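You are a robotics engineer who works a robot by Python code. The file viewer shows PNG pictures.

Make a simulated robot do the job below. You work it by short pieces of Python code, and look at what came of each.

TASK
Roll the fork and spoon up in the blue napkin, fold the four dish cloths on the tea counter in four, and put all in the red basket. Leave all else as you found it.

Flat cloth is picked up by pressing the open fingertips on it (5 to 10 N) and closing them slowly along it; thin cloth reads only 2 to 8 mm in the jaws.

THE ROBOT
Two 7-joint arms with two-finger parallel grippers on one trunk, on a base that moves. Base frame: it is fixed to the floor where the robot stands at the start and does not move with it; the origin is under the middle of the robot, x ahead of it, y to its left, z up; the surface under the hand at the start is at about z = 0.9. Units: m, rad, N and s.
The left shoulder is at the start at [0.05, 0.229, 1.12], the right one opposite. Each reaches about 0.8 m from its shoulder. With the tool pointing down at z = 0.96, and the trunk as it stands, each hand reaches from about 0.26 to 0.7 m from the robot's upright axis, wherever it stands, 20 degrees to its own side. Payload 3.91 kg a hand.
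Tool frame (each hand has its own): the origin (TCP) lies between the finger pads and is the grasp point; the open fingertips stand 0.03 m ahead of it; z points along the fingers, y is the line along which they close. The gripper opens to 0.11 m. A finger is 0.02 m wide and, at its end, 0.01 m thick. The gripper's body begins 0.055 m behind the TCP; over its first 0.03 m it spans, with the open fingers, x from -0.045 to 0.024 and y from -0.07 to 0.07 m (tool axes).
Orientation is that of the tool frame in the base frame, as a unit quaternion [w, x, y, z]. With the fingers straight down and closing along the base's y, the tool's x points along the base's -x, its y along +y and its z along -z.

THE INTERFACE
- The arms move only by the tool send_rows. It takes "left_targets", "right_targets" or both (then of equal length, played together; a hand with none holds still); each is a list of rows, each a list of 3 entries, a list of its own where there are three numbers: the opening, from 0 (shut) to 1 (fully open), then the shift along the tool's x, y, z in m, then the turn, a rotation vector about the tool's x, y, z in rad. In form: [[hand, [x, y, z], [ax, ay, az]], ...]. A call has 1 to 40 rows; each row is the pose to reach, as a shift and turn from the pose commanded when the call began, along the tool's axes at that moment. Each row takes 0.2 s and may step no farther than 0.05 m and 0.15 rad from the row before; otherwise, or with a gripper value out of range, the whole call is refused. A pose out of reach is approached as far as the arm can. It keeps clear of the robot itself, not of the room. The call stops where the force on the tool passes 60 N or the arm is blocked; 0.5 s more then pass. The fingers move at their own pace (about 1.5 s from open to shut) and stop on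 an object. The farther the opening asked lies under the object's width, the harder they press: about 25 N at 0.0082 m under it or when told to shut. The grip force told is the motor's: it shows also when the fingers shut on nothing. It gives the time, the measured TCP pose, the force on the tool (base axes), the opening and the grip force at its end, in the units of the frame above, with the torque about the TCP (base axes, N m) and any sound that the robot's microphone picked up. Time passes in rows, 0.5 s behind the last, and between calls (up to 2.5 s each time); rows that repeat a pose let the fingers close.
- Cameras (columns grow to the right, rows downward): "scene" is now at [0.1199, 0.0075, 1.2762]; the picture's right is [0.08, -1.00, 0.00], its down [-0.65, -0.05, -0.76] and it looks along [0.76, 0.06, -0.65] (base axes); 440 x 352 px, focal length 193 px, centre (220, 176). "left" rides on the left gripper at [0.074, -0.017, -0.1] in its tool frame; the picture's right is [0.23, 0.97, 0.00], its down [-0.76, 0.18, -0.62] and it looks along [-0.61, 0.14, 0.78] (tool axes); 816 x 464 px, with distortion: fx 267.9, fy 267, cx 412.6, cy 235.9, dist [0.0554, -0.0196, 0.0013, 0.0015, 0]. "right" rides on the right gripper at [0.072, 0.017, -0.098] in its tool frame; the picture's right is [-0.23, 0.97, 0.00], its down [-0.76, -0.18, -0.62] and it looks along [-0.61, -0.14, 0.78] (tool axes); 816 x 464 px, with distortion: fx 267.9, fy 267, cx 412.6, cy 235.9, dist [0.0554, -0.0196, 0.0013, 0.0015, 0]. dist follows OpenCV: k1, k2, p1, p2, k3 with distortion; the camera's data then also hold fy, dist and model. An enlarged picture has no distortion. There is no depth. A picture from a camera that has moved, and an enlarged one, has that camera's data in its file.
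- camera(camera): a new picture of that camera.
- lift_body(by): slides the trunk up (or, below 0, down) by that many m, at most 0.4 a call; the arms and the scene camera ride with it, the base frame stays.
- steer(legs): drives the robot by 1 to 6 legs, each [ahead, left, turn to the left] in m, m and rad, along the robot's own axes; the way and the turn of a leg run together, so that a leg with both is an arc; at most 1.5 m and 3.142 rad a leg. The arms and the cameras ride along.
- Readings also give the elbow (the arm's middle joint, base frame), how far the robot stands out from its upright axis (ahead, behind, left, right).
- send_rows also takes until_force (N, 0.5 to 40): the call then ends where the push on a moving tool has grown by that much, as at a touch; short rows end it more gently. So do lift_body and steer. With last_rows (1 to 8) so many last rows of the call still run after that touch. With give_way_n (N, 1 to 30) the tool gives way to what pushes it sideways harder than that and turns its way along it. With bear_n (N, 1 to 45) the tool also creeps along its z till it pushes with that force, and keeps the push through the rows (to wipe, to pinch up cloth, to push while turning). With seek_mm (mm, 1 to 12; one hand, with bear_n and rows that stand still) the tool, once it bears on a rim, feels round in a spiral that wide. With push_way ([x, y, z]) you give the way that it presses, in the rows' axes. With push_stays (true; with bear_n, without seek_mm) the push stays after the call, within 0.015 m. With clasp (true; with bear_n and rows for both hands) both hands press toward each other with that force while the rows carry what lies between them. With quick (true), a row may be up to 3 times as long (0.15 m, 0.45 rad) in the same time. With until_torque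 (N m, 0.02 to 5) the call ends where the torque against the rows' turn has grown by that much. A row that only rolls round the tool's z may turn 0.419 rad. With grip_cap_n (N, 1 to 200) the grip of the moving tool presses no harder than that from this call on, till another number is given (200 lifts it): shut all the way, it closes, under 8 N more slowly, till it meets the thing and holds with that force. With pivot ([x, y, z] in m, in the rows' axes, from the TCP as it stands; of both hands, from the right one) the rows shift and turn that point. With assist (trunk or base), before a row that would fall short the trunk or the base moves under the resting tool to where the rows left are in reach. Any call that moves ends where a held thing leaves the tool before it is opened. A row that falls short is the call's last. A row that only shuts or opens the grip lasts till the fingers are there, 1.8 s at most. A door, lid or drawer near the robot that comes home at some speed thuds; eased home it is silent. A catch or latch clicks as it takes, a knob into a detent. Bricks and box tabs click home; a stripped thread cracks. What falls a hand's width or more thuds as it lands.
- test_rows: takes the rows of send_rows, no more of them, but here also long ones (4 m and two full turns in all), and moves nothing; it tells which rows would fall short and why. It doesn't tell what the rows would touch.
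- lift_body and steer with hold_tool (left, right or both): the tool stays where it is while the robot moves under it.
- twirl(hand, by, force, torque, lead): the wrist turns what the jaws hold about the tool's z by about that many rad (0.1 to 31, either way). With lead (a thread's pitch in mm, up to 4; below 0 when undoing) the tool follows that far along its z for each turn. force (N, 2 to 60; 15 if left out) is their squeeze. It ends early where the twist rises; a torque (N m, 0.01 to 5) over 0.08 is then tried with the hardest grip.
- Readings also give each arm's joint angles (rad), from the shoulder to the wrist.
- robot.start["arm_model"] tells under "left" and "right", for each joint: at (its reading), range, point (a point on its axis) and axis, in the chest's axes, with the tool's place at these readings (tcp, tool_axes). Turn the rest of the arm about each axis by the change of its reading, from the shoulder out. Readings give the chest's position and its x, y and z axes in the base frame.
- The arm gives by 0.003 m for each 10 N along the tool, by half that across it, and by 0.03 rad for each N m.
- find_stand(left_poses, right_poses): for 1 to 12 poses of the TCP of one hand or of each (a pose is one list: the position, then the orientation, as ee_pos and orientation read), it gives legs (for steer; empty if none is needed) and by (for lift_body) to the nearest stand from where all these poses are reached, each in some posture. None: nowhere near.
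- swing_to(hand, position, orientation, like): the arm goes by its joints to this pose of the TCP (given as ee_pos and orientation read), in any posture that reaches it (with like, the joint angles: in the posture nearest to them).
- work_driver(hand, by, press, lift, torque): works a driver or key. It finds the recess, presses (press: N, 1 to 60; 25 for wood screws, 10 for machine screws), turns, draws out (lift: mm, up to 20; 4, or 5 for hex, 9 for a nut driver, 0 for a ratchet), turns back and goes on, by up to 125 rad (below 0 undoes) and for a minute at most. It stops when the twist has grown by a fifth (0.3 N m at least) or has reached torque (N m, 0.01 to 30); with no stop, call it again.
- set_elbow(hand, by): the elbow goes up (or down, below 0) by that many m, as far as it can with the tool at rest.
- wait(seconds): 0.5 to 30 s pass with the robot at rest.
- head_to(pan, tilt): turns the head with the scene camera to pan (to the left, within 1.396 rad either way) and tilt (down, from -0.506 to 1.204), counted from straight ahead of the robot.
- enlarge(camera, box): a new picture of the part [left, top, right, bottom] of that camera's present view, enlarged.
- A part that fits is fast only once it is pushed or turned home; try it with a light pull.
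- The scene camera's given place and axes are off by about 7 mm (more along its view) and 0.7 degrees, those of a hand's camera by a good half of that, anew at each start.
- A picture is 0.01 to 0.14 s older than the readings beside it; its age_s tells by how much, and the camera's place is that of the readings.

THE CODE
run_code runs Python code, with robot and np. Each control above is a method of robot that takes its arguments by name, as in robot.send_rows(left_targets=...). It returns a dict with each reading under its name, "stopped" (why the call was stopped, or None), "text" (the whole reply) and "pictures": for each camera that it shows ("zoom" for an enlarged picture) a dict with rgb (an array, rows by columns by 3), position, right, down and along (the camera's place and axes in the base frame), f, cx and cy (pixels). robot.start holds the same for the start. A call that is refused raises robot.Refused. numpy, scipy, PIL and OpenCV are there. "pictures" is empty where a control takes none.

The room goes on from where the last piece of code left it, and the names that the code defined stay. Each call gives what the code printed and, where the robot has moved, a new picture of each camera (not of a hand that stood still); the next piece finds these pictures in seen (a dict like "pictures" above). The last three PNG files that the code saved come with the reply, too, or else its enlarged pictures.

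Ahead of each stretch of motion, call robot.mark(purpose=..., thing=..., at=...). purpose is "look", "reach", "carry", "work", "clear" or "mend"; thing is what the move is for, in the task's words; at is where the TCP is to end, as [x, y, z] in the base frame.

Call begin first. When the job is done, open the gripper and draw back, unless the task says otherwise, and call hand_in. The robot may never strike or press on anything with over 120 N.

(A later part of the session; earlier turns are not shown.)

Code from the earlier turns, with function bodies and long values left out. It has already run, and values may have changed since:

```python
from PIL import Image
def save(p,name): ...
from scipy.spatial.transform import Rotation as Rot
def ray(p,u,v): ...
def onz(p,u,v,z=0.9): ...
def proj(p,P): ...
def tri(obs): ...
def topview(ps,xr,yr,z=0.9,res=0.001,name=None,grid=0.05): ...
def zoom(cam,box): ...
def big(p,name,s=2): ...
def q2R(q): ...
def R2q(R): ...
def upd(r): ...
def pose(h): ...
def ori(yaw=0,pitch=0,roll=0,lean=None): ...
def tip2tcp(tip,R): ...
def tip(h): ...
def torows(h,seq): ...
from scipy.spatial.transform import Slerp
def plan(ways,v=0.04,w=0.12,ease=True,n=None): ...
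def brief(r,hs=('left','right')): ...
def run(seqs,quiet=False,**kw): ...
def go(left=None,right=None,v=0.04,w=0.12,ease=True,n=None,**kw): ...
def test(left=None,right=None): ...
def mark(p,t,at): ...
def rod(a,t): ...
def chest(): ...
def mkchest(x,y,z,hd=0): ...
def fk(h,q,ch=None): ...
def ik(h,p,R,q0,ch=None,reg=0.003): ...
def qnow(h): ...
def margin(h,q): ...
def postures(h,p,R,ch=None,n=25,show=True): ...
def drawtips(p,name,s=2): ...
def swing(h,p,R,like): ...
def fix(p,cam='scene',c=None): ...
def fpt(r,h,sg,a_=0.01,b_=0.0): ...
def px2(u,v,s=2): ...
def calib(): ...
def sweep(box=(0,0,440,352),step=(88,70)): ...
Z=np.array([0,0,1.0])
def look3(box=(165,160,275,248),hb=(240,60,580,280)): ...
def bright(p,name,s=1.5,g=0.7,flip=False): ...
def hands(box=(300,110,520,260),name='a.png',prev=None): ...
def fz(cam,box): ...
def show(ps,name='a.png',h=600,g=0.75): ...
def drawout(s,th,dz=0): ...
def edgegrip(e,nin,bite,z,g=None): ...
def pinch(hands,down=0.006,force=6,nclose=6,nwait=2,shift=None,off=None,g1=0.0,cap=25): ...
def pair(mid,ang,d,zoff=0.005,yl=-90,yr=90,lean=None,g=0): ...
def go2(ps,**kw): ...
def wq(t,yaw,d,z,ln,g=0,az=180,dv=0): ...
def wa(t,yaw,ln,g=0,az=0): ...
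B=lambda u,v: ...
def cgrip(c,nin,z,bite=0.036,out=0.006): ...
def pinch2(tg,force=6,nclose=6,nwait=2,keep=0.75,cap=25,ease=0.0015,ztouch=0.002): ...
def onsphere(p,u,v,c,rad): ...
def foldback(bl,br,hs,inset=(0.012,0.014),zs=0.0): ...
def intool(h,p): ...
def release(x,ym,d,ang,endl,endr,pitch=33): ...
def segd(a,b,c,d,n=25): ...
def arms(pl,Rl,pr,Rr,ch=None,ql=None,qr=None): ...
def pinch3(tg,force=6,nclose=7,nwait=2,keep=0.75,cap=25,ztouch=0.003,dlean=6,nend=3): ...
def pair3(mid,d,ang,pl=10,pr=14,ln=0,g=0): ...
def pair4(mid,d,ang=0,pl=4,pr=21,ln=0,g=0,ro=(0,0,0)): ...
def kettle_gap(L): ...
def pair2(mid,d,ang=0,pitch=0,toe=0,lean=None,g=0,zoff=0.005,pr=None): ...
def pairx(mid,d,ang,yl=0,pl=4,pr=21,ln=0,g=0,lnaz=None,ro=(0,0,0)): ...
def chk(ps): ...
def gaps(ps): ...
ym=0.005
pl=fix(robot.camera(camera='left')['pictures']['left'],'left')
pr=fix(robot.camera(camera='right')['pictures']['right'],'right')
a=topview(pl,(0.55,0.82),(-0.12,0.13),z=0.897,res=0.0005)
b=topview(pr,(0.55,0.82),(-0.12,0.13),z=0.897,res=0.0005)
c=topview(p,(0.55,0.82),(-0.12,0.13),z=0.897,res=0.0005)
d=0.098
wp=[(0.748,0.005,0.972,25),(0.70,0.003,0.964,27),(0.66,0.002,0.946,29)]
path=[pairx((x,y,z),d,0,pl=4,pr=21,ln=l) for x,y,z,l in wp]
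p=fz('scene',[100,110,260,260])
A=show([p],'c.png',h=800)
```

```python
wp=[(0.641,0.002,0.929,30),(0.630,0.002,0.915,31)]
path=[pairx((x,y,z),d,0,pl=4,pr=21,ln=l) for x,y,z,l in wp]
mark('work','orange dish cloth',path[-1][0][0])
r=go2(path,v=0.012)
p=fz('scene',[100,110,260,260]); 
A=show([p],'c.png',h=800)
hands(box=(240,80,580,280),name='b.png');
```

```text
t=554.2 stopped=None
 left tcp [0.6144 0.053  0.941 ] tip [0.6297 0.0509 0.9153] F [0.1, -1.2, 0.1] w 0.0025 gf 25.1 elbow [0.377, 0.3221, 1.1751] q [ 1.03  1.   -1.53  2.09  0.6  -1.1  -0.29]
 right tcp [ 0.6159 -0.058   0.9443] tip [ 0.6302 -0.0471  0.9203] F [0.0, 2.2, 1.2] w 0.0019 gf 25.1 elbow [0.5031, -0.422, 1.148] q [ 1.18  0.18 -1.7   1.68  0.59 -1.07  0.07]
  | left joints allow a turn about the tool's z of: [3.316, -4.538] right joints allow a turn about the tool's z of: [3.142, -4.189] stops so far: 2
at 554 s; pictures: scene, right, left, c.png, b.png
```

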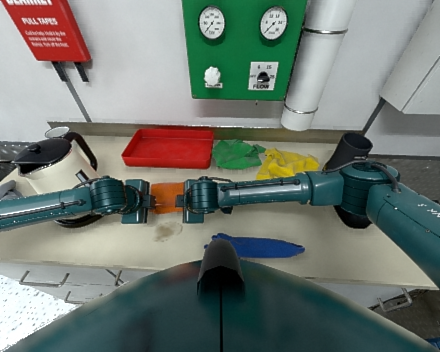

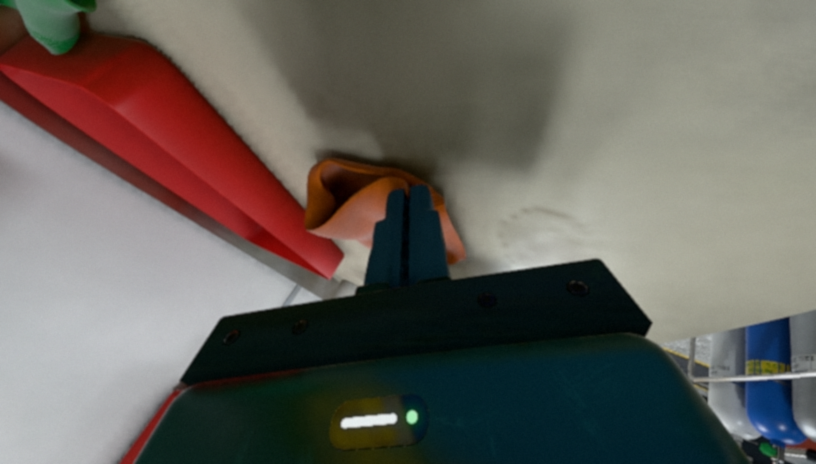

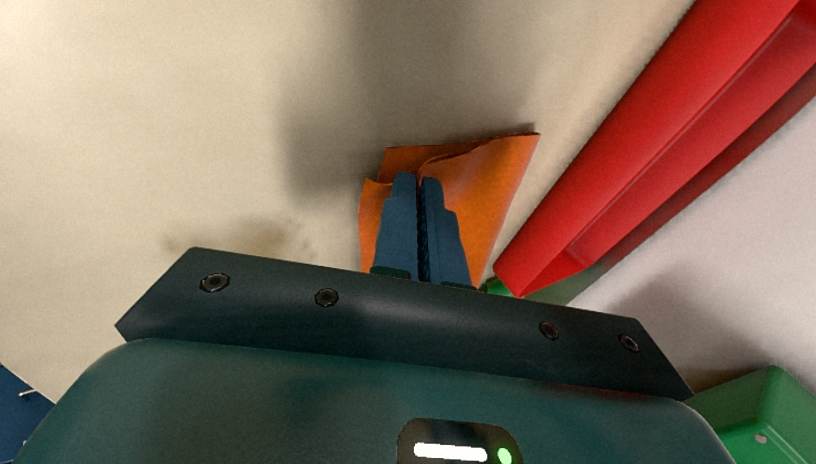

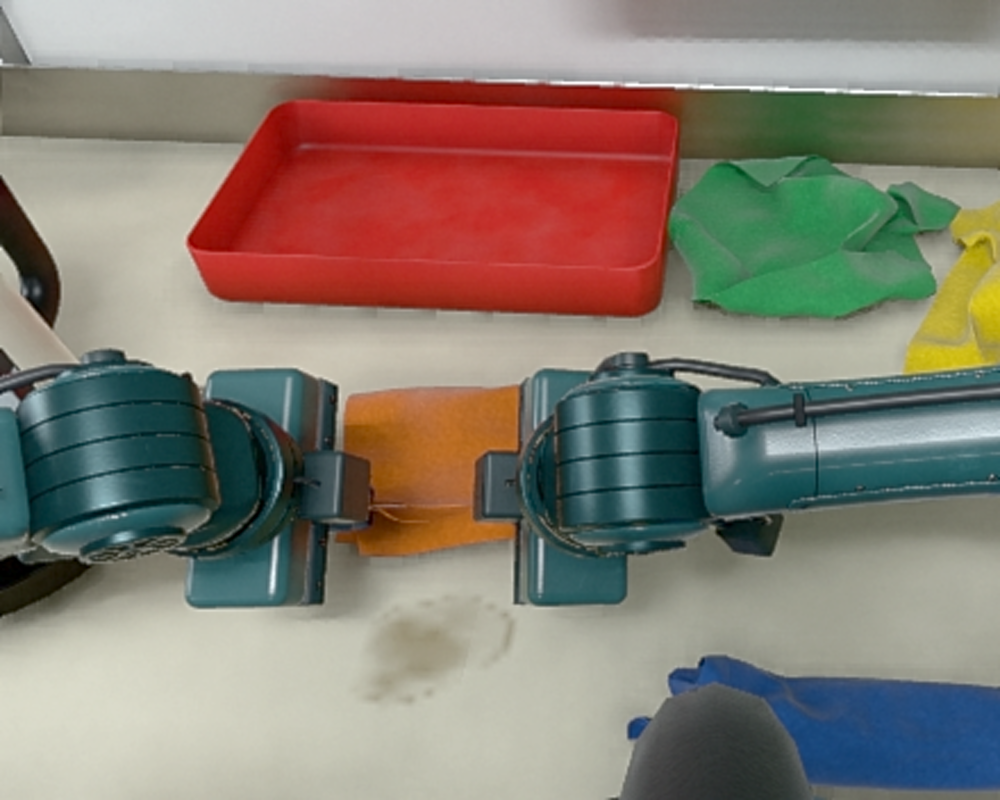

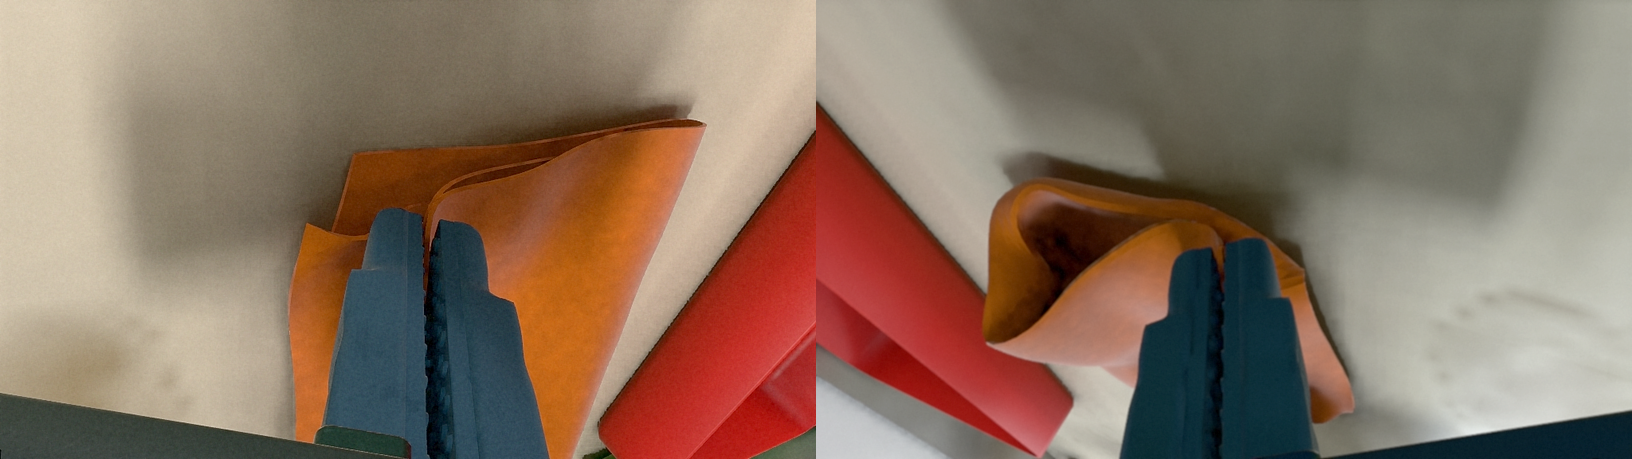

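```python
def release2(x,ym,d,endl,endr,z=0.912,pl=4,pr=21,ang=0,out=0.02):
    u=np.array([np.cos(np.radians(ang)),np.sin(np.radians(ang)),0]); m=np.array([x,ym,z])
    a=pairx(m,d-0.003,ang,pl=pl,pr=pr,ln=31,g=0.0)
    b=pairx(m+0.001*Z,d-0.003,ang,pl=pl,pr=pr,ln=31,g=0.13)
    c=pairx(m-0.016*u+0.003*Z,d+0.002,ang,pl=pl,pr=pr,ln=30,g=0.16)
    e=pairx(m-0.028*u+0.027*Z,d+out,ang,pl=pl,pr=pr,ln=26,g=0.25)
    seq=plan({'left':[c[0],e[0]]+endl,'right':[c[1],e[1]]+endr},v=[0.008,0.02]+[0.035]*len(endl),w=0.14)
    for i,h in enumerate(('left','right')):
        seq[h]=[a[i],b[i],b[i]]+[(p,R,max(g,0.13)) for p,R,g in seq[h][1:]]
    return run(seq)
Rl=ori(-90,4,lean=(0,18)); Rr=ori(100,15,lean=(0,18))
endl=[(tip2tcp((0.60,0.06,0.99),Rl),Rl,0.3)]; endr=[(tip2tcp((0.62,-0.10,0.99),Rr),Rr,0.3)]
mark('clear','orange dish cloth',endr[0][0])
r=release2(0.627,0.002,0.098,endl,endr)
p=fz('scene',[120,140,240,240]); 
A=show([p],'c.png',h=800)
hands(box=(300,60,640,280),name='b.png');
```

```text
t=556.8 stopped=None
 left tcp [0.5911 0.0615 1.019 ] tip [0.6005 0.0594 0.9906] F [0.1, -0.2, 0.2] w 0.0319 gf 0.1 elbow [0.378, 0.3321, 1.2132] q [ 1.22  1.06 -1.42  2.17  1.09 -1.34 -0.45]
 right tcp [ 0.6121 -0.1078  1.018 ] tip [ 0.6198 -0.1     0.9901] F [0.0, 0.8, 0.9] w 0.0334 gf 0.1 elbow [0.517, -0.4541, 1.211] q [ 1.38  0.28 -1.59  1.76  1.13 -1.25 -0.26]
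  | left joints allow a turn about the tool's z of: [2.618, -4.014] right joints allow a turn about the tool's z of: [4.014, -2.793] stops so far: 2
at 557 s; pictures: scene, right, left, c.png, b.png
```

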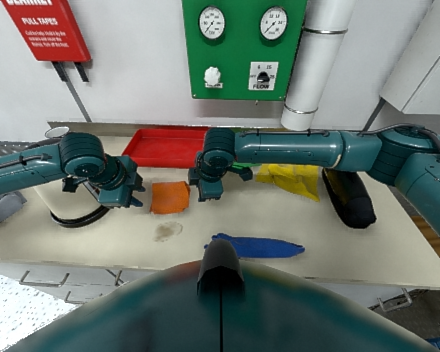

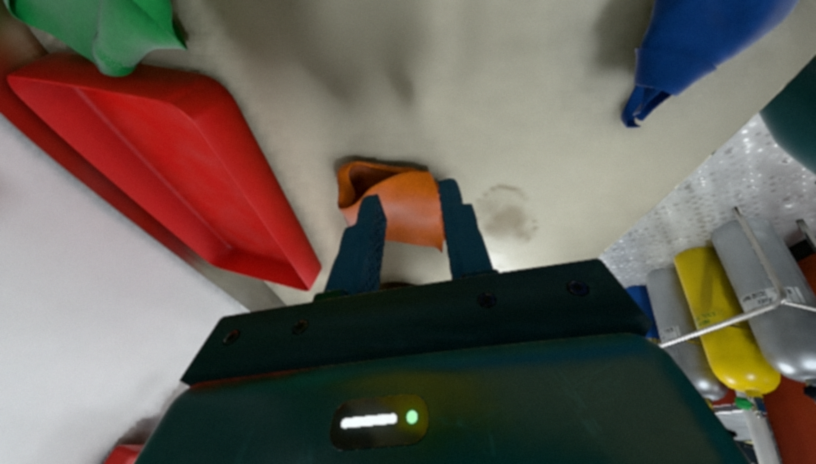

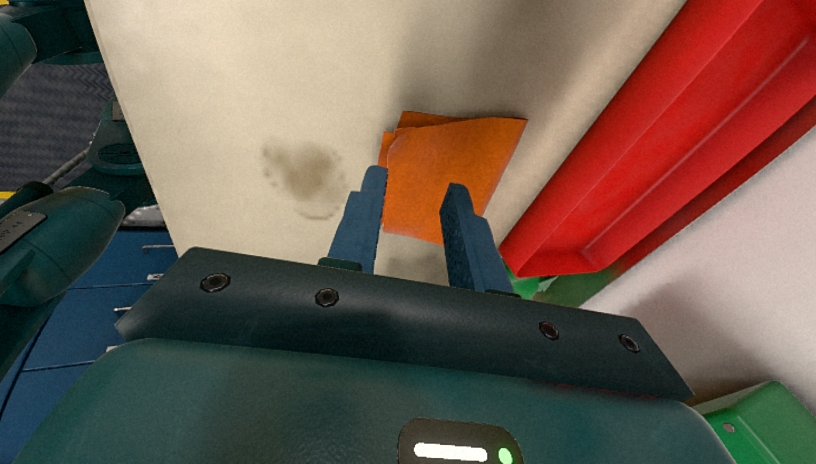

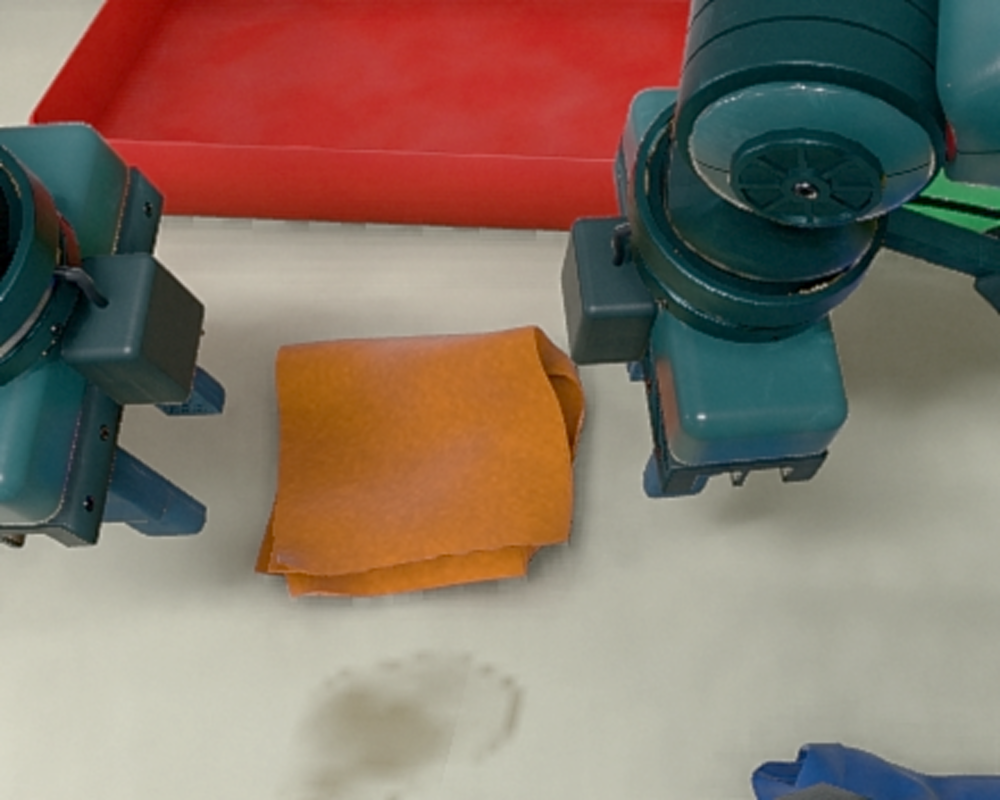

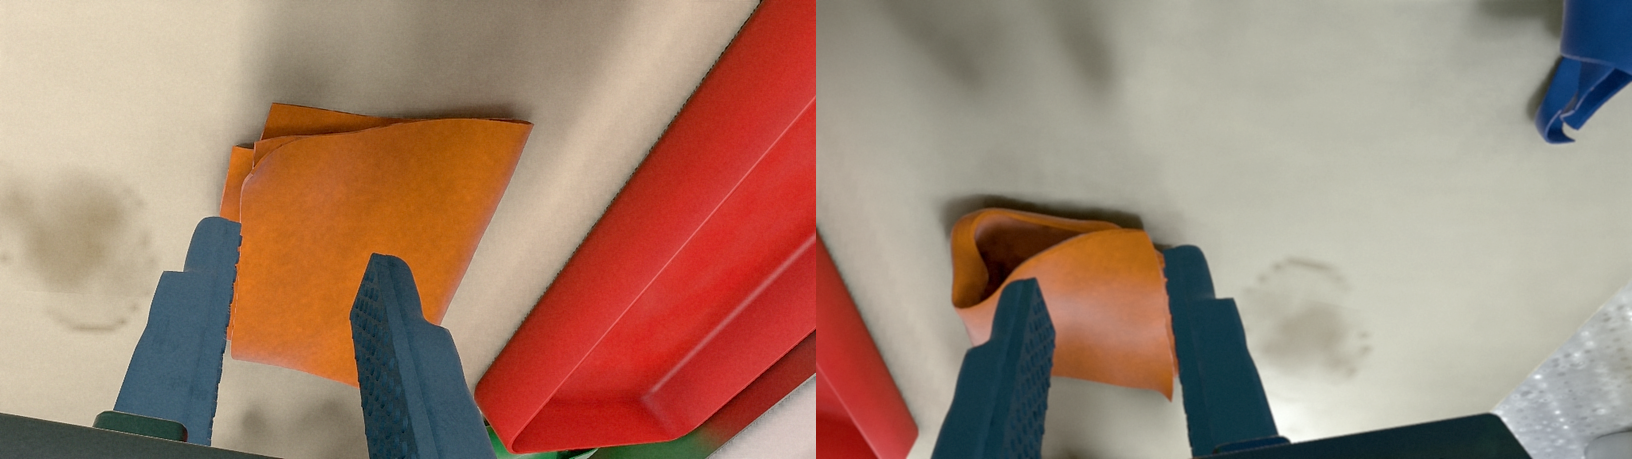

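```python
pr=fz('right',[300,120,480,260]); pl=fz('left',[360,90,560,260])
B=show([pr,pl],'d.png',h=600)
print(pr['rgb'].shape,pl['rgb'].shape)
```

```text
(459, 816, 3) (459, 816, 3)
at 557 s; pictures: none, as the robot has not moved
```

```python
B=show([pr,pl],'d.png',h=520)
```

```text
at 557 s; pictures: d.png
```

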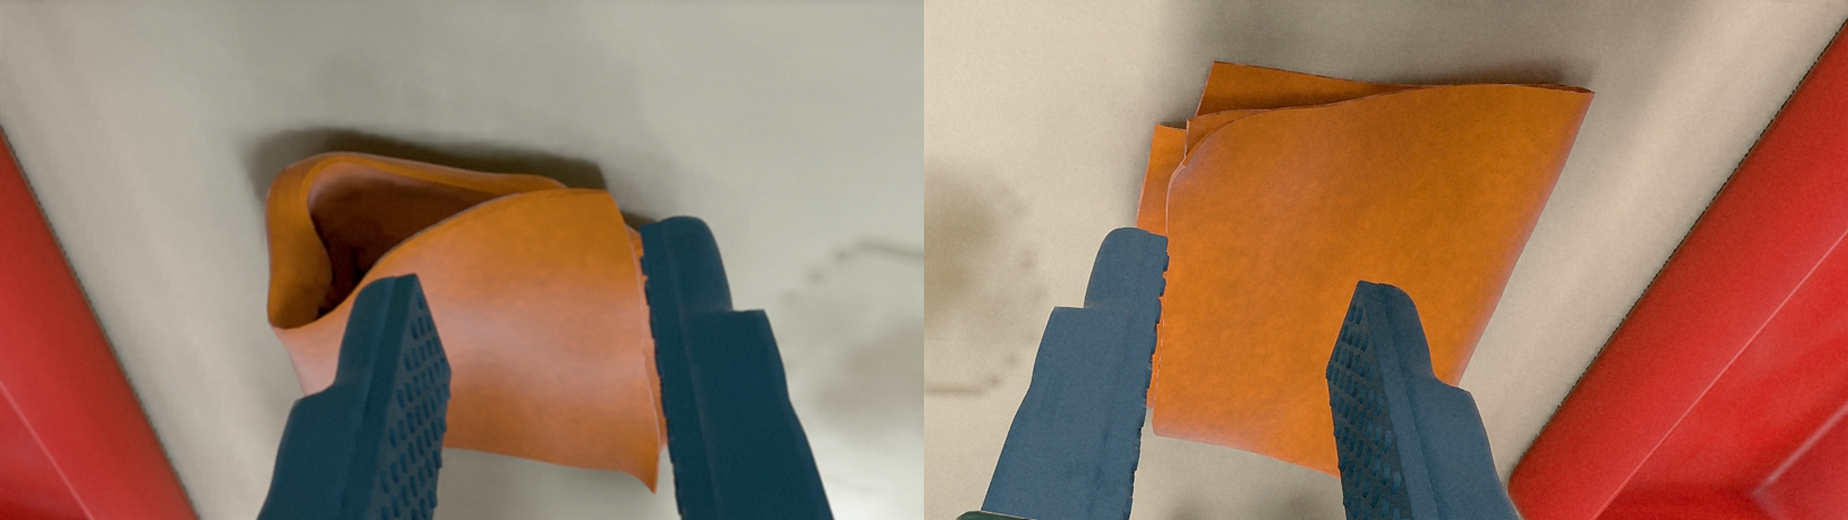

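```python
print('looptop',tri([B(275,325),A(535,327)]))
print('loopbottom',tri([B(285,175),A(584,395)]))
print('near right',tri([B(608,192),A(568,541),B(1154,435)]))
print('far left',tri([B(1593,93),A(278,348)]))
print('near left',tri([B(1214,62),A(256,571)]))
```

```text
looptop (array([ 0.69342123, -0.0446179 ,  0.95615928]), [np.float64(0.00023606780610472563), np.float64(0.00023606780610467196)])
loopbottom (array([ 0.69805275, -0.05868289,  0.91738814]), [np.float64(0.005888495282807542), np.float64(0.005888495282807547)])
near right (array([ 0.62390421, -0.05752856,  0.90752603]), [np.float64(0.0041155969226997335), np.float64(0.0025104868465040345), np.float64(0.004553799701822664)])
far left (array([0.72437235, 0.07704235, 0.91035752]), [np.float64(0.0016695044277811994), np.float64(0.0016695044277813677)])
near left (array([0.62045464, 0.06542387, 0.89187018]), [np.float64(0.0003371570722749912), np.float64(0.0003371570722752241)])
at 557 s; pictures: none, as the robot has not moved
```

```python
Rr=ori(90,16,lean=(0,3))
w=[(tip2tcp((0.672,-0.045,0.978),Rr),Rr,0.25),(tip2tcp((0.686,-0.036,0.945),Rr),Rr,0.25),(tip2tcp((0.702,-0.036,0.912),Rr),Rr,0.25)]
t=test(right=w)
mark('work','orange dish cloth',w[-1][0])
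r=go(right=w,v=[0.03,0.014,0.012])
r=go(right=[(tip2tcp((0.703,-0.036,0.898),Rr),Rr,0.25)],v=0.005,until_force=5)
p=fz('scene',[120,140,240,240]); 
A=show([p],'c.png',h=600)
hands(box=(300,60,640,280),name='b.png');
```

```text
every row is in reach
t=559.2 stopped=None
 right tcp [ 0.7003 -0.0441  0.9417] tip [ 0.7018 -0.0359  0.9129] F [-0.9, 0.6, 3.1] w 0.0273 gf 0.1 elbow [0.5081, -0.3301, 1.1701] q [ 1.24 -0.12 -1.49  0.84  1.37 -1.18 -0.63]
  | right joints allow a turn about the tool's z of: [3.665, -2.269] stops so far: 2
t=560.5 stopped=stopped in row 4 (right hand): the force on the tool changed by as much as was asked; the commanded pose now lies on the row's line, as far along as the tool got
 right tcp [ 0.7017 -0.045   0.9366] tip [ 0.7033 -0.0368  0.9078] F [-0.2, 0.2, 2.7] w 0.0274 gf 0.0 elbow [0.5071, -0.3289, 1.1671] q [ 1.23 -0.12 -1.49  0.83  1.36 -1.18 -0.65]
  | right joints allow a turn about the tool's z of: [3.665, -2.269] stops so far: 2 stopped in row 4 (right hand): the force on the tool changed by as much as was asked; the commanded pose now lies on the row's line, as far along as the tool got
at 561 s; pictures: scene, right, c.png, b.png
```

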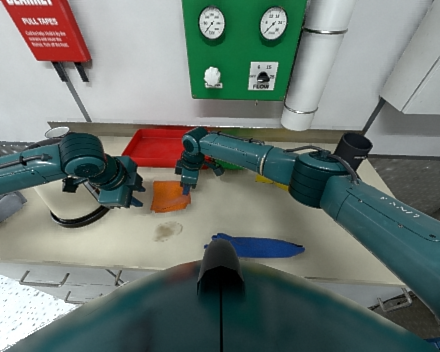

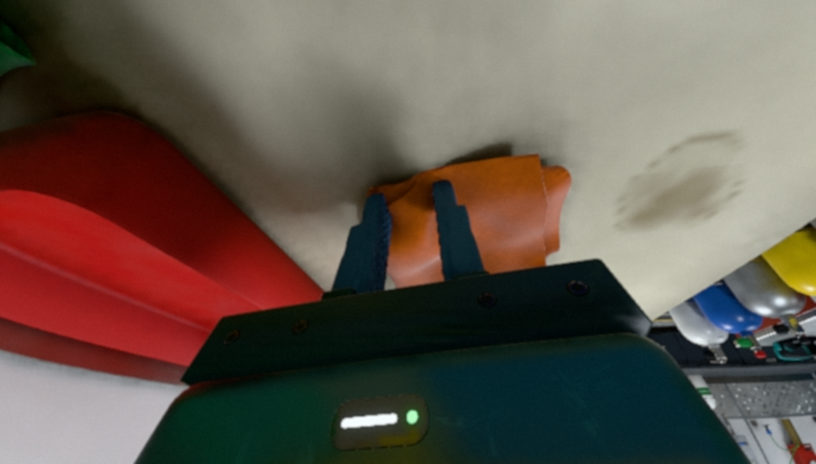

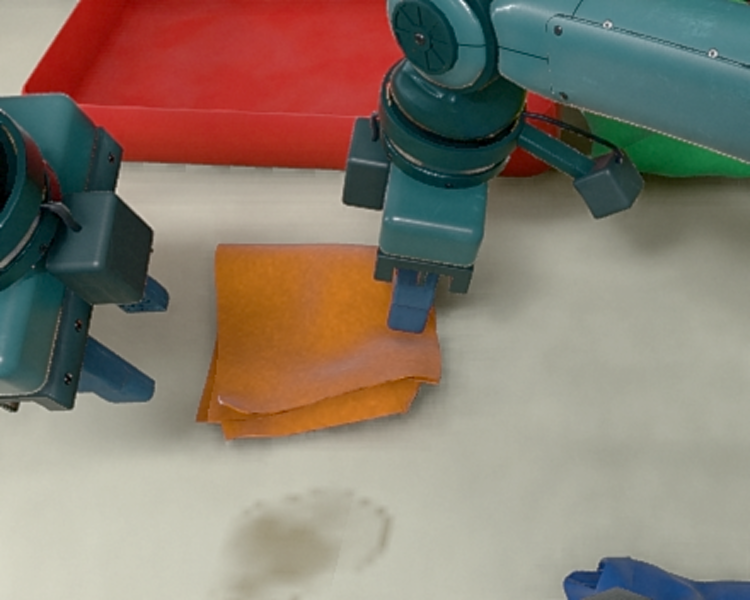

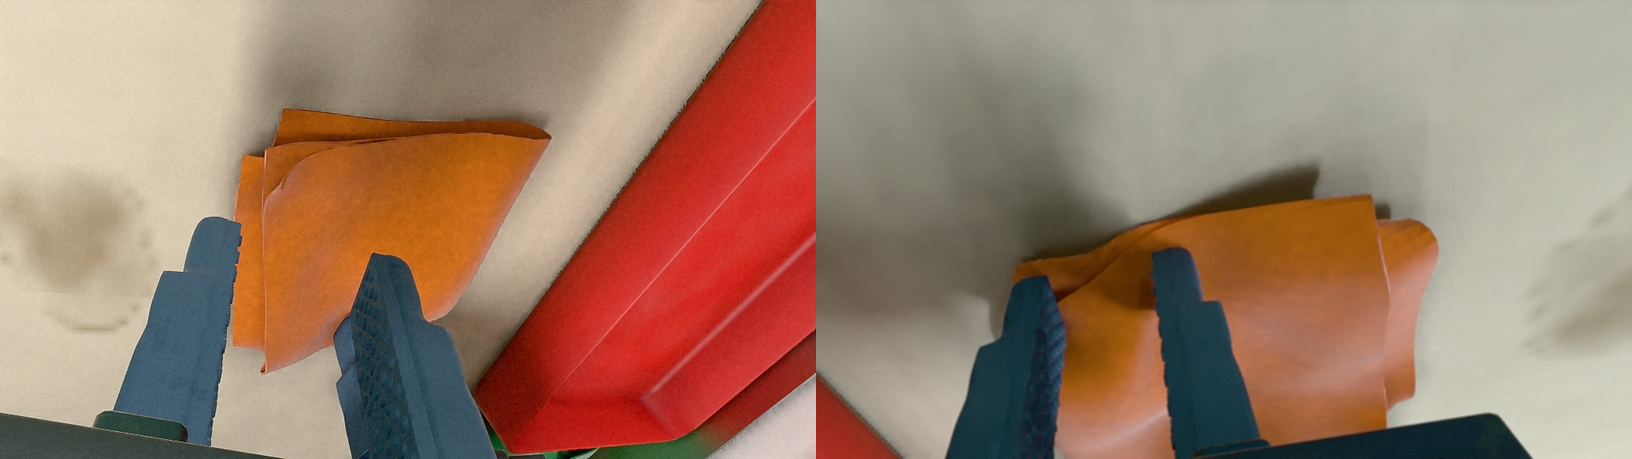

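```python
R2=ori(95,10,lean=(0,8))
w=[(tip2tcp((0.700,-0.040,0.93),Rr),Rr,0.25),(tip2tcp((0.68,-0.12,1.00),R2),R2,0.31)]
mark('clear','orange dish cloth',w[-1][0])
r=go(right=w,v=[0.015,0.035])
p=fz('scene',[120,140,240,240]); 
A=show([p],'c.png',h=600)
hands(box=(300,60,640,280),name='b.png');
```

```text
t=562.2 stopped=None
 right tcp [ 0.6763 -0.1255  1.0281] tip [ 0.6798 -0.1202  0.9988] F [0.4, 0.4, 0.5] w 0.0343 gf 0.1 elbow [0.522, -0.4299, 1.2141] q [ 1.39  0.2  -1.49  1.39  1.34 -1.37 -0.48]
  | right joints allow a turn about the tool's z of: [4.014, -2.443] stops so far: 2
at 562 s; pictures: scene, right, c.png, b.png
```

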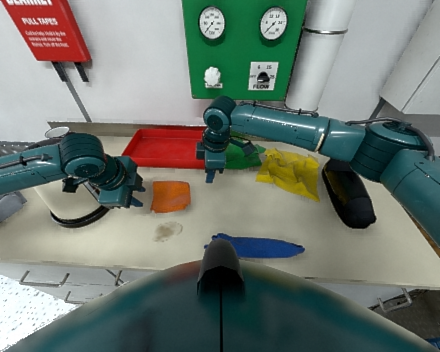

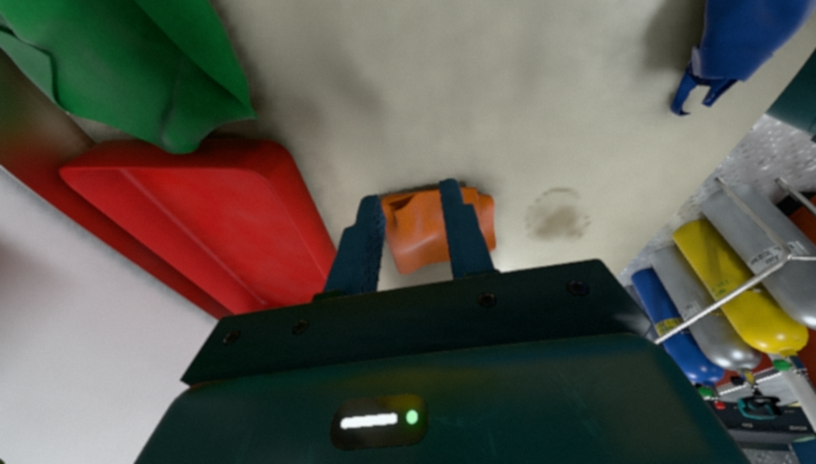

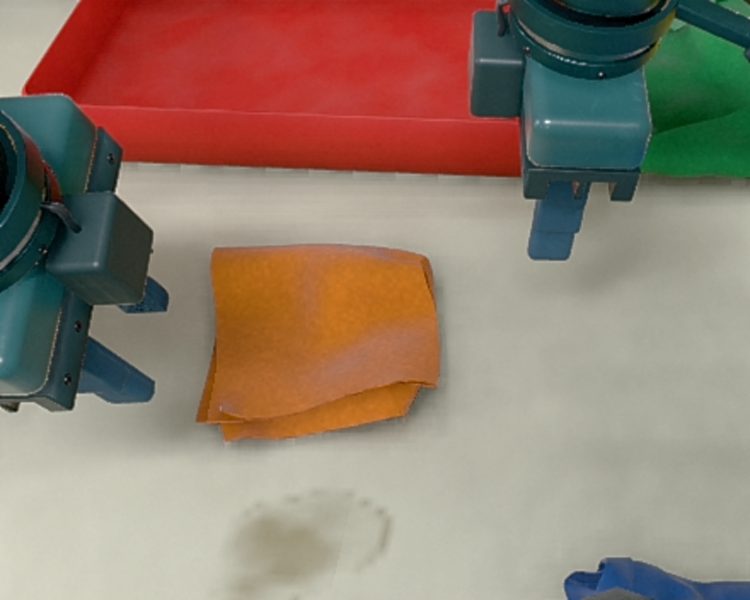

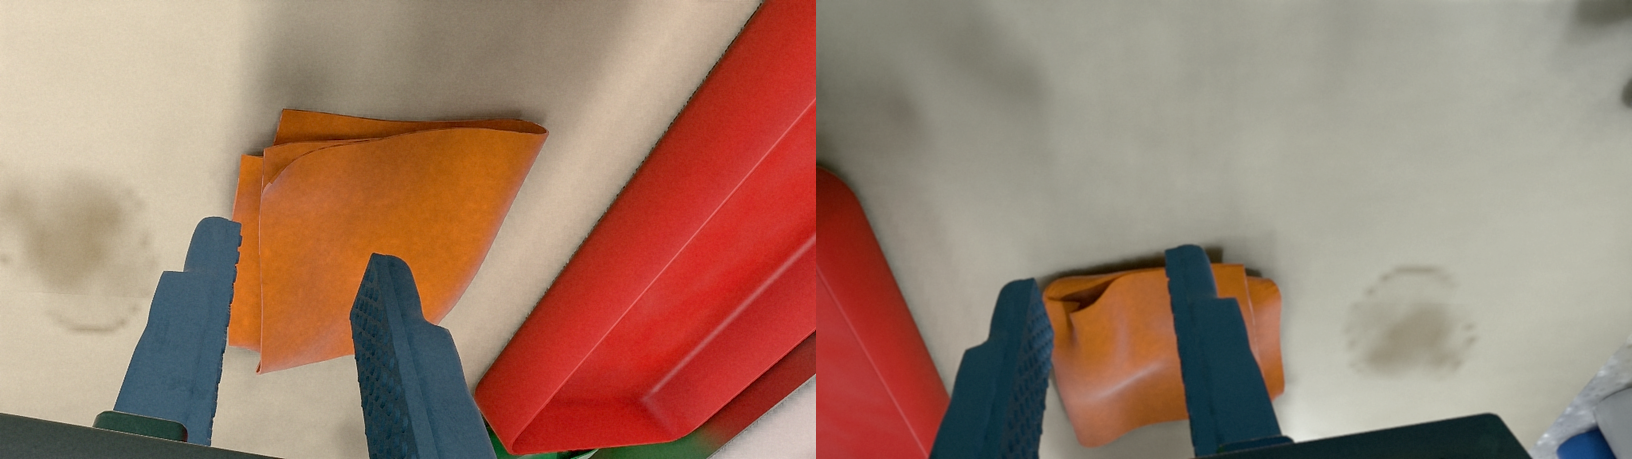

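```python
p=fz('scene',[245,135,335,210]); A=show([p],'a.png',h=900)
ps=sweep((200,120,400,260),step=(70,56))
topview(ps,(0.5,1.02),(-0.68,-0.1),z=0.897,res=0.0006,name='t.png');
```

```text
at 562 s; pictures: a.png, t.png
```

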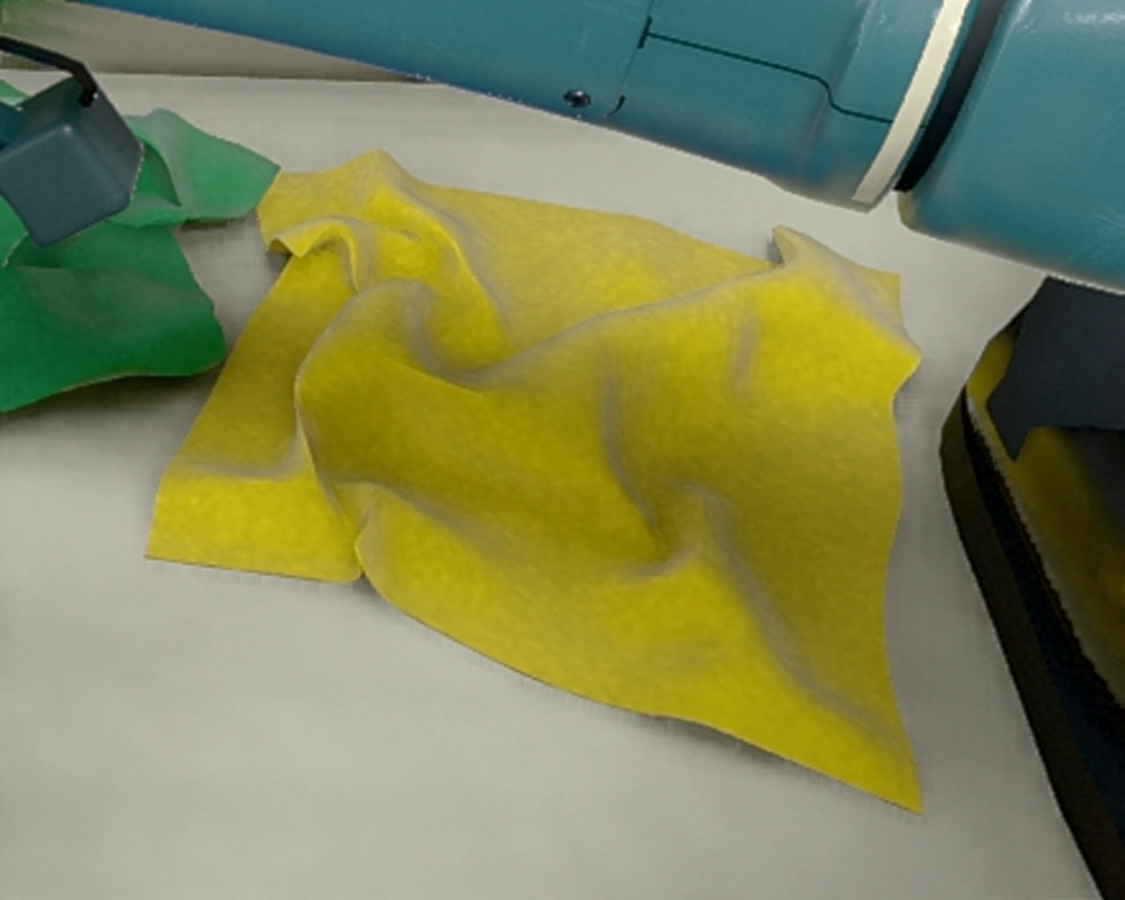

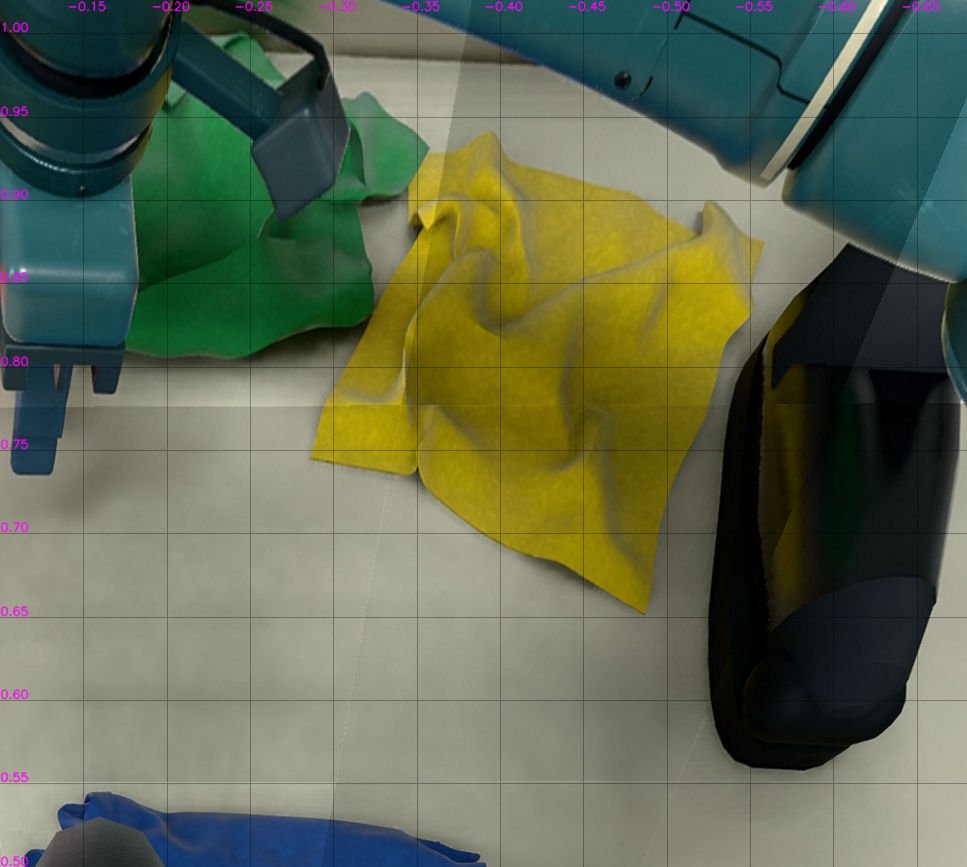

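```python
C1=onz(*A(146,557),0.895); C2=onz(*A(921,814),0.895); print(C1,C2)
for nin in (-62,-75):
  for pt in (0,-10,-16,-22):
    t_,g_,n_=cgrip(C1,nin,0.893,bite=0.027,out=0.007)
    R=ori(nin-90,pt,lean=(nin,3))
    t=robot.test_rows(left_targets=torows('left',[(tip2tcp((0.64,-0.1,1.0),ori(-120,0)),ori(-120,0),g_),(tip2tcp(t_,R),R,g_)]))
    print(nin,pt,t['text'][:330])
```

```text
[ 0.74697102 -0.2865467   0.895     ] [ 0.65326479 -0.4875319   0.895     ]
-62 0 left hand would fall short: row 1, 2 (row 1: the arm would meet the other arm; short by 0.011 m and 0.035 rad; no clear posture reaches the last pose from here; it does with the base 0.2 m ahead and 0.0 to the left; with assist the robot looks for a place from which the rows are in reach)
-62 -10 left hand would fall short: row 1, 2 (row 1: the arm would meet the other arm; short by 0.011 m and 0.035 rad; no clear posture reaches the last pose from here; it does with the base 0.1 m ahead and 0.0 to the left; with assist the robot looks for a place from which the rows are in reach)
-62 -16 left hand would fall short: row 1, 2 (row 1: the arm would meet the other arm; short by 0.011 m and 0.035 rad; no clear posture reaches the last pose from here; it does with the base 0.1 m ahead and 0.0 to the left; with assist the robot looks for a place from which the rows are in reach)
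-62 -22 left hand would fall short: row 1, 2 (row 1: the arm would meet the other arm; short by 0.011 m and 0.035 rad; no clear posture reaches the last pose from here; it does with the base 0.1 m ahead and 0.0 to the left; with assist the robot looks for a place from which the rows are in reach)
-75 0 left hand would fall short: row 1, 2 (row 1: the arm would meet the other arm; short by 0.011 m and 0.035 rad; no clear posture reaches the last pose from here; it does with the base 0.2 m ahead and 0.0 to the left; with assist the robot looks for a place from which the rows are in reach)
-75 -10 left hand would fall short: row 1, 2 (row 1: the arm would meet the other arm; short by 0.011 m and 0.035 rad; no clear posture reaches the last pose from here; it does with the base 0.1 m ahead and 0.0 to the left; with assist the robot looks for a place from which the rows are in reach)
-75 -16 left hand would fall short: row 1, 2 (row 1: the arm would meet the other arm; short by 0.011 m and 0.035 rad; the last pose is in reach with the trunk moved by -0.2 m; with assist the robot looks for a place from which the rows are in reach)
-75 -22 left hand would fall short: row 1, 2 (row 1: the arm would meet the other arm; short by 0.011 m and 0.035 rad; the last pose is in reach with the trunk moved by -0.2 m; with assist the robot looks for a place from which the rows are in reach)
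at 562 s; pictures: scene
```

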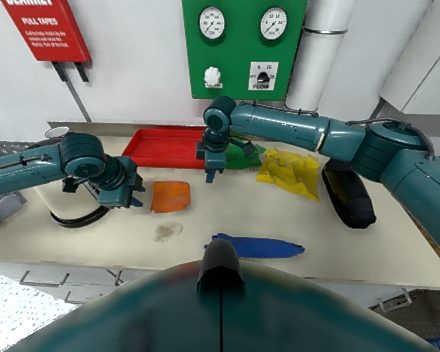

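```python
t2,g2,n2=cgrip(C2,27,0.899,bite=0.027,out=0.007); R2=ori(117,-6,lean=(27,3))
for nin,pt,ln in ((-62,-10,3),(-62,-20,3),(-75,-14,3),(-75,-18,3),(-75,-22,3),(-75,-26,3),(-62,-12,12),(-62,-14,16)):
    t_,g_,n_=cgrip(C1,nin,0.893,bite=0.027,out=0.007)
    R=ori(nin-90,pt,lean=(nin,ln))
    t=robot.test_rows(left_targets=torows('left',[(tip2tcp((0.66,-0.1,1.0),ori(-120,0)),ori(-120,0),g_),(tip2tcp(t_,R),R,g_)]),
        right_targets=torows('right',[(tip2tcp((0.66,-0.35,1.0),ori(110,0)),ori(110,0),g2),(tip2tcp(t2+0.03*Z,R2),R2,g2)]))
    print(nin,pt,ln,t['text'][:260])
```

```text
-62 -10 3 left hand would fall short: row 2 (row 2: joint 2 at its end (1 is at the shoulder); short by 0.043 m and 0.105 rad; no clear posture reaches the last pose from here; it does with the base 0.1 m ahead and 0.0 to the left; with assist the robot looks for a plac
-62 -20 3 left hand would fall short: row 2 (row 2: joint 2 at its end (1 is at the shoulder); short by 0.036 m and 0.087 rad; no clear posture reaches the last pose from here; it does with the base 0.1 m ahead and 0.0 to the left; with assist the robot looks for a plac
-75 -14 3 left hand would fall short: row 2 (row 2: joint 2 at its end (1 is at the shoulder); short by 0.027 m and 0.087 rad; no clear posture reaches the last pose from here; it does with the base 0.1 m ahead and 0.0 to the left; with assist the robot looks for a plac
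-75 -18 3 left hand would fall short: row 2 (row 2: joint 2 at its end (1 is at the shoulder); short by 0.021 m and 0.07 rad; the last pose is in reach with the trunk moved by -0.2 m; with assist the robot looks for a place from which the rows are in reach)
-75 -22 3 left hand would fall short: row 2 (row 2: joint 2 at its end (1 is at the shoulder); short by 0.015 m and 0.052 rad; the last pose is in reach with the trunk moved by -0.2 m; with assist the robot looks for a place from which the rows are in reach)
-75 -26 3 left hand would fall short: row 2 (row 2: joint 2 at its end (1 is at the shoulder); short by 0.011 m and 0.035 rad; the last pose is in reach with the trunk moved by -0.2 m; with assist the robot looks for a place from which the rows are in reach)
-62 -12 12 left hand would fall short: row 2 (row 2: joint 2 at its end (1 is at the shoulder); short by 0.004 m and 0.0 rad; the last pose is in reach with the trunk moved by -0.2 m; with assist the robot looks for a place from which the rows are in reach)
-62 -14 16 every row is in reach
at 562 s; pictures: scene
```

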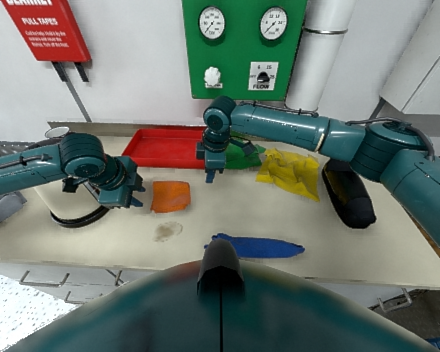

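```python
RLd=ori(-140,0,lean=(-42,28)); tl=np.array([C1[0]+0.012,C1[1]-0.020,0.893])
RRh=ori(117,-4,lean=(27,3))
Rm=ori(-115,0,lean=(-25,22))
wl=[(tip2tcp((0.66,-0.10,0.995),Rm),Rm,0.15),(tip2tcp(tl+[-0.012,0.015,0.04],RLd),RLd,0.0),(tip2tcp(tl+0.012*Z,RLd),RLd,0.0)]
Rm2=ori(108,2,lean=(10,5))
wr=[(tip2tcp((0.63,-0.33,1.0),Rm2),Rm2,0.31),(tip2tcp((0.575,-0.44,0.985),RRh),RRh,0.31),(tip2tcp((0.57,-0.445,0.98),RRh),RRh,0.31)]
print(gaps(list(zip(wl,wr))))
t=test(wl,wr)
if 'every row' in t['text']:
    mark('reach','yellow dish cloth',wl[-1][0])
    r=go(wl,wr,v=[0.045,0.04,0.015])
    pl=fz('left',[280,100,560,280]); B=show([pl],'b.png',h=600)
```

```text
[(np.float64(0.265), np.float64(0.144), np.float64(0.0)), (np.float64(0.238), np.float64(0.228), np.float64(0.0)), (np.float64(0.241), np.float64(0.259), np.float64(0.0))]
every row is in reach
t=565.5 stopped=None
 left tcp [ 0.7484 -0.2973  0.9317] tip [ 0.7589 -0.3067  0.9052] F [0.1, -0.5, 0.3] w 0.0000 gf 19.7 elbow [0.4991, -0.006, 1.1591] q [ 1.19 -0.19 -1.5   0.76  1.08 -0.92 -1.42]
 right tcp [ 0.5692 -0.4441  1.0112] tip [ 0.5717 -0.4454  0.9813] F [0.9, 0.7, 1.1] w 0.0343 gf 0.1 elbow [0.3588, -0.6621, 1.238] q [ 1.34  1.15 -1.54  2.08  1.31 -1.44 -1.11]
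  | left joints allow a turn about the tool's z of: [1.571, -4.712] right joints allow a turn about the tool's z of: [4.014, -1.92] stops so far: 2
at 566 s; pictures: scene, right, left, b.png
```

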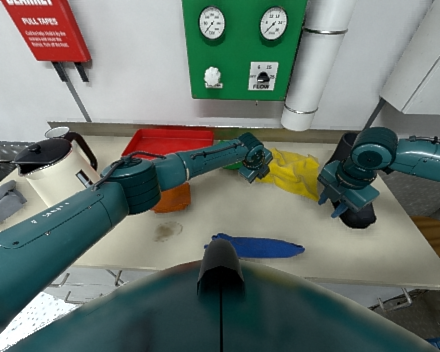

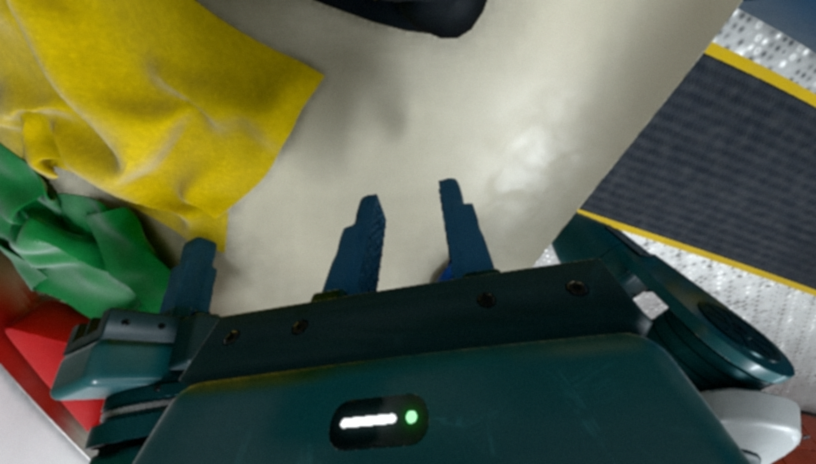

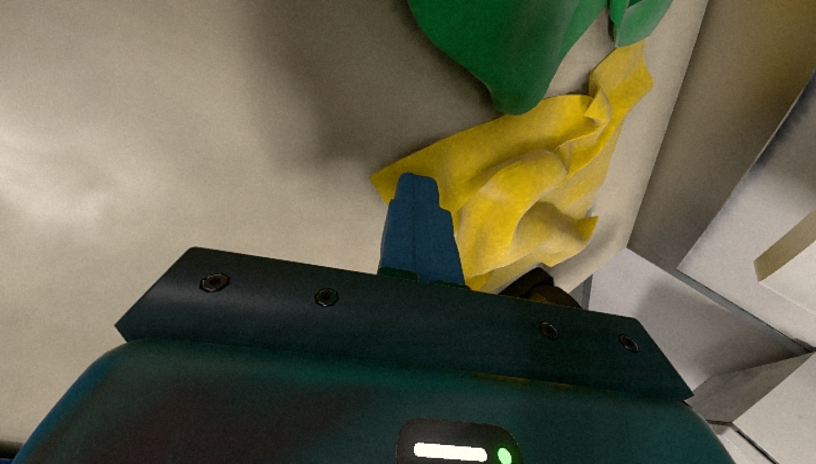

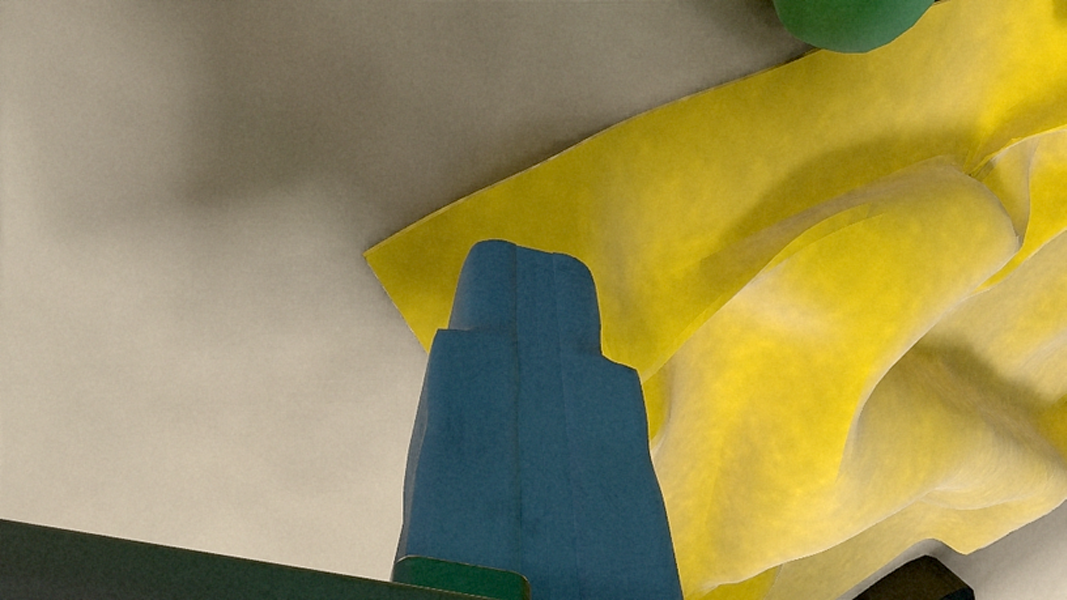

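```python
def drag(h,tip0,delta,R0_,R1_,force=3,n=9,g=0.0,zt=None):
    P0,Rc=pose(h); s=[]
    a=tip2tcp(tip0,R0_)
    s+=[(P0+(a-P0)*k/2,Slerp([0,1],Rot.concatenate([Rc,R0_]))(k/2),g) for k in (1,2)]+[(a,R0_,g)]*2
    for k in range(1,n+1):
        f=(1-np.cos(np.pi*k/n))/2; Rk=Slerp([0,1],Rot.concatenate([R0_,R1_]))(f)
        s.append((tip2tcp(np.array(tip0)+np.array(delta)*f,Rk),Rk,g))
    return run({h:s},bear_n=force)
Ct=np.array([0.647,-0.205]); t_,g_,n_=cgrip(Ct,-52,0.893,bite=0.027,out=0.007); R=ori(-142,0,lean=(-52,3))
test(left=[(tip2tcp(t_,R),R,g_)])
tl2=np.array([tl[0]+0.004,tl[1]-0.004,0.8995]); dl=np.array([-0.10,0.081,-0.001])
mark('work','yellow dish cloth',tip2tcp(tl2+dl,RLd))
r=drag('left',tl2,dl,RLd,ori(-140,0,lean=(-42,22)),force=3.5)
pl=fz('left',[280,100,560,280]); pr=fz('right',[100,0,600,300]); B=show([pl,pr],'b.png',h=520)
```

```text
every row is in reach
t=568.5 stopped=None
 left tcp [ 0.6618 -0.2288  0.9271] tip [ 0.6706 -0.2369  0.8996] F [2.9, -2.9, 21.5] w 0.0000 gf 19.7 elbow [0.502, 0.1009, 1.1429] q [ 1.15  0.16 -1.56  1.41  0.94 -1.1  -1.11]
  | left joints allow a turn about the tool's z of: [2.094, -4.538] stops so far: 2
at 569 s; pictures: scene, left, b.png
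```

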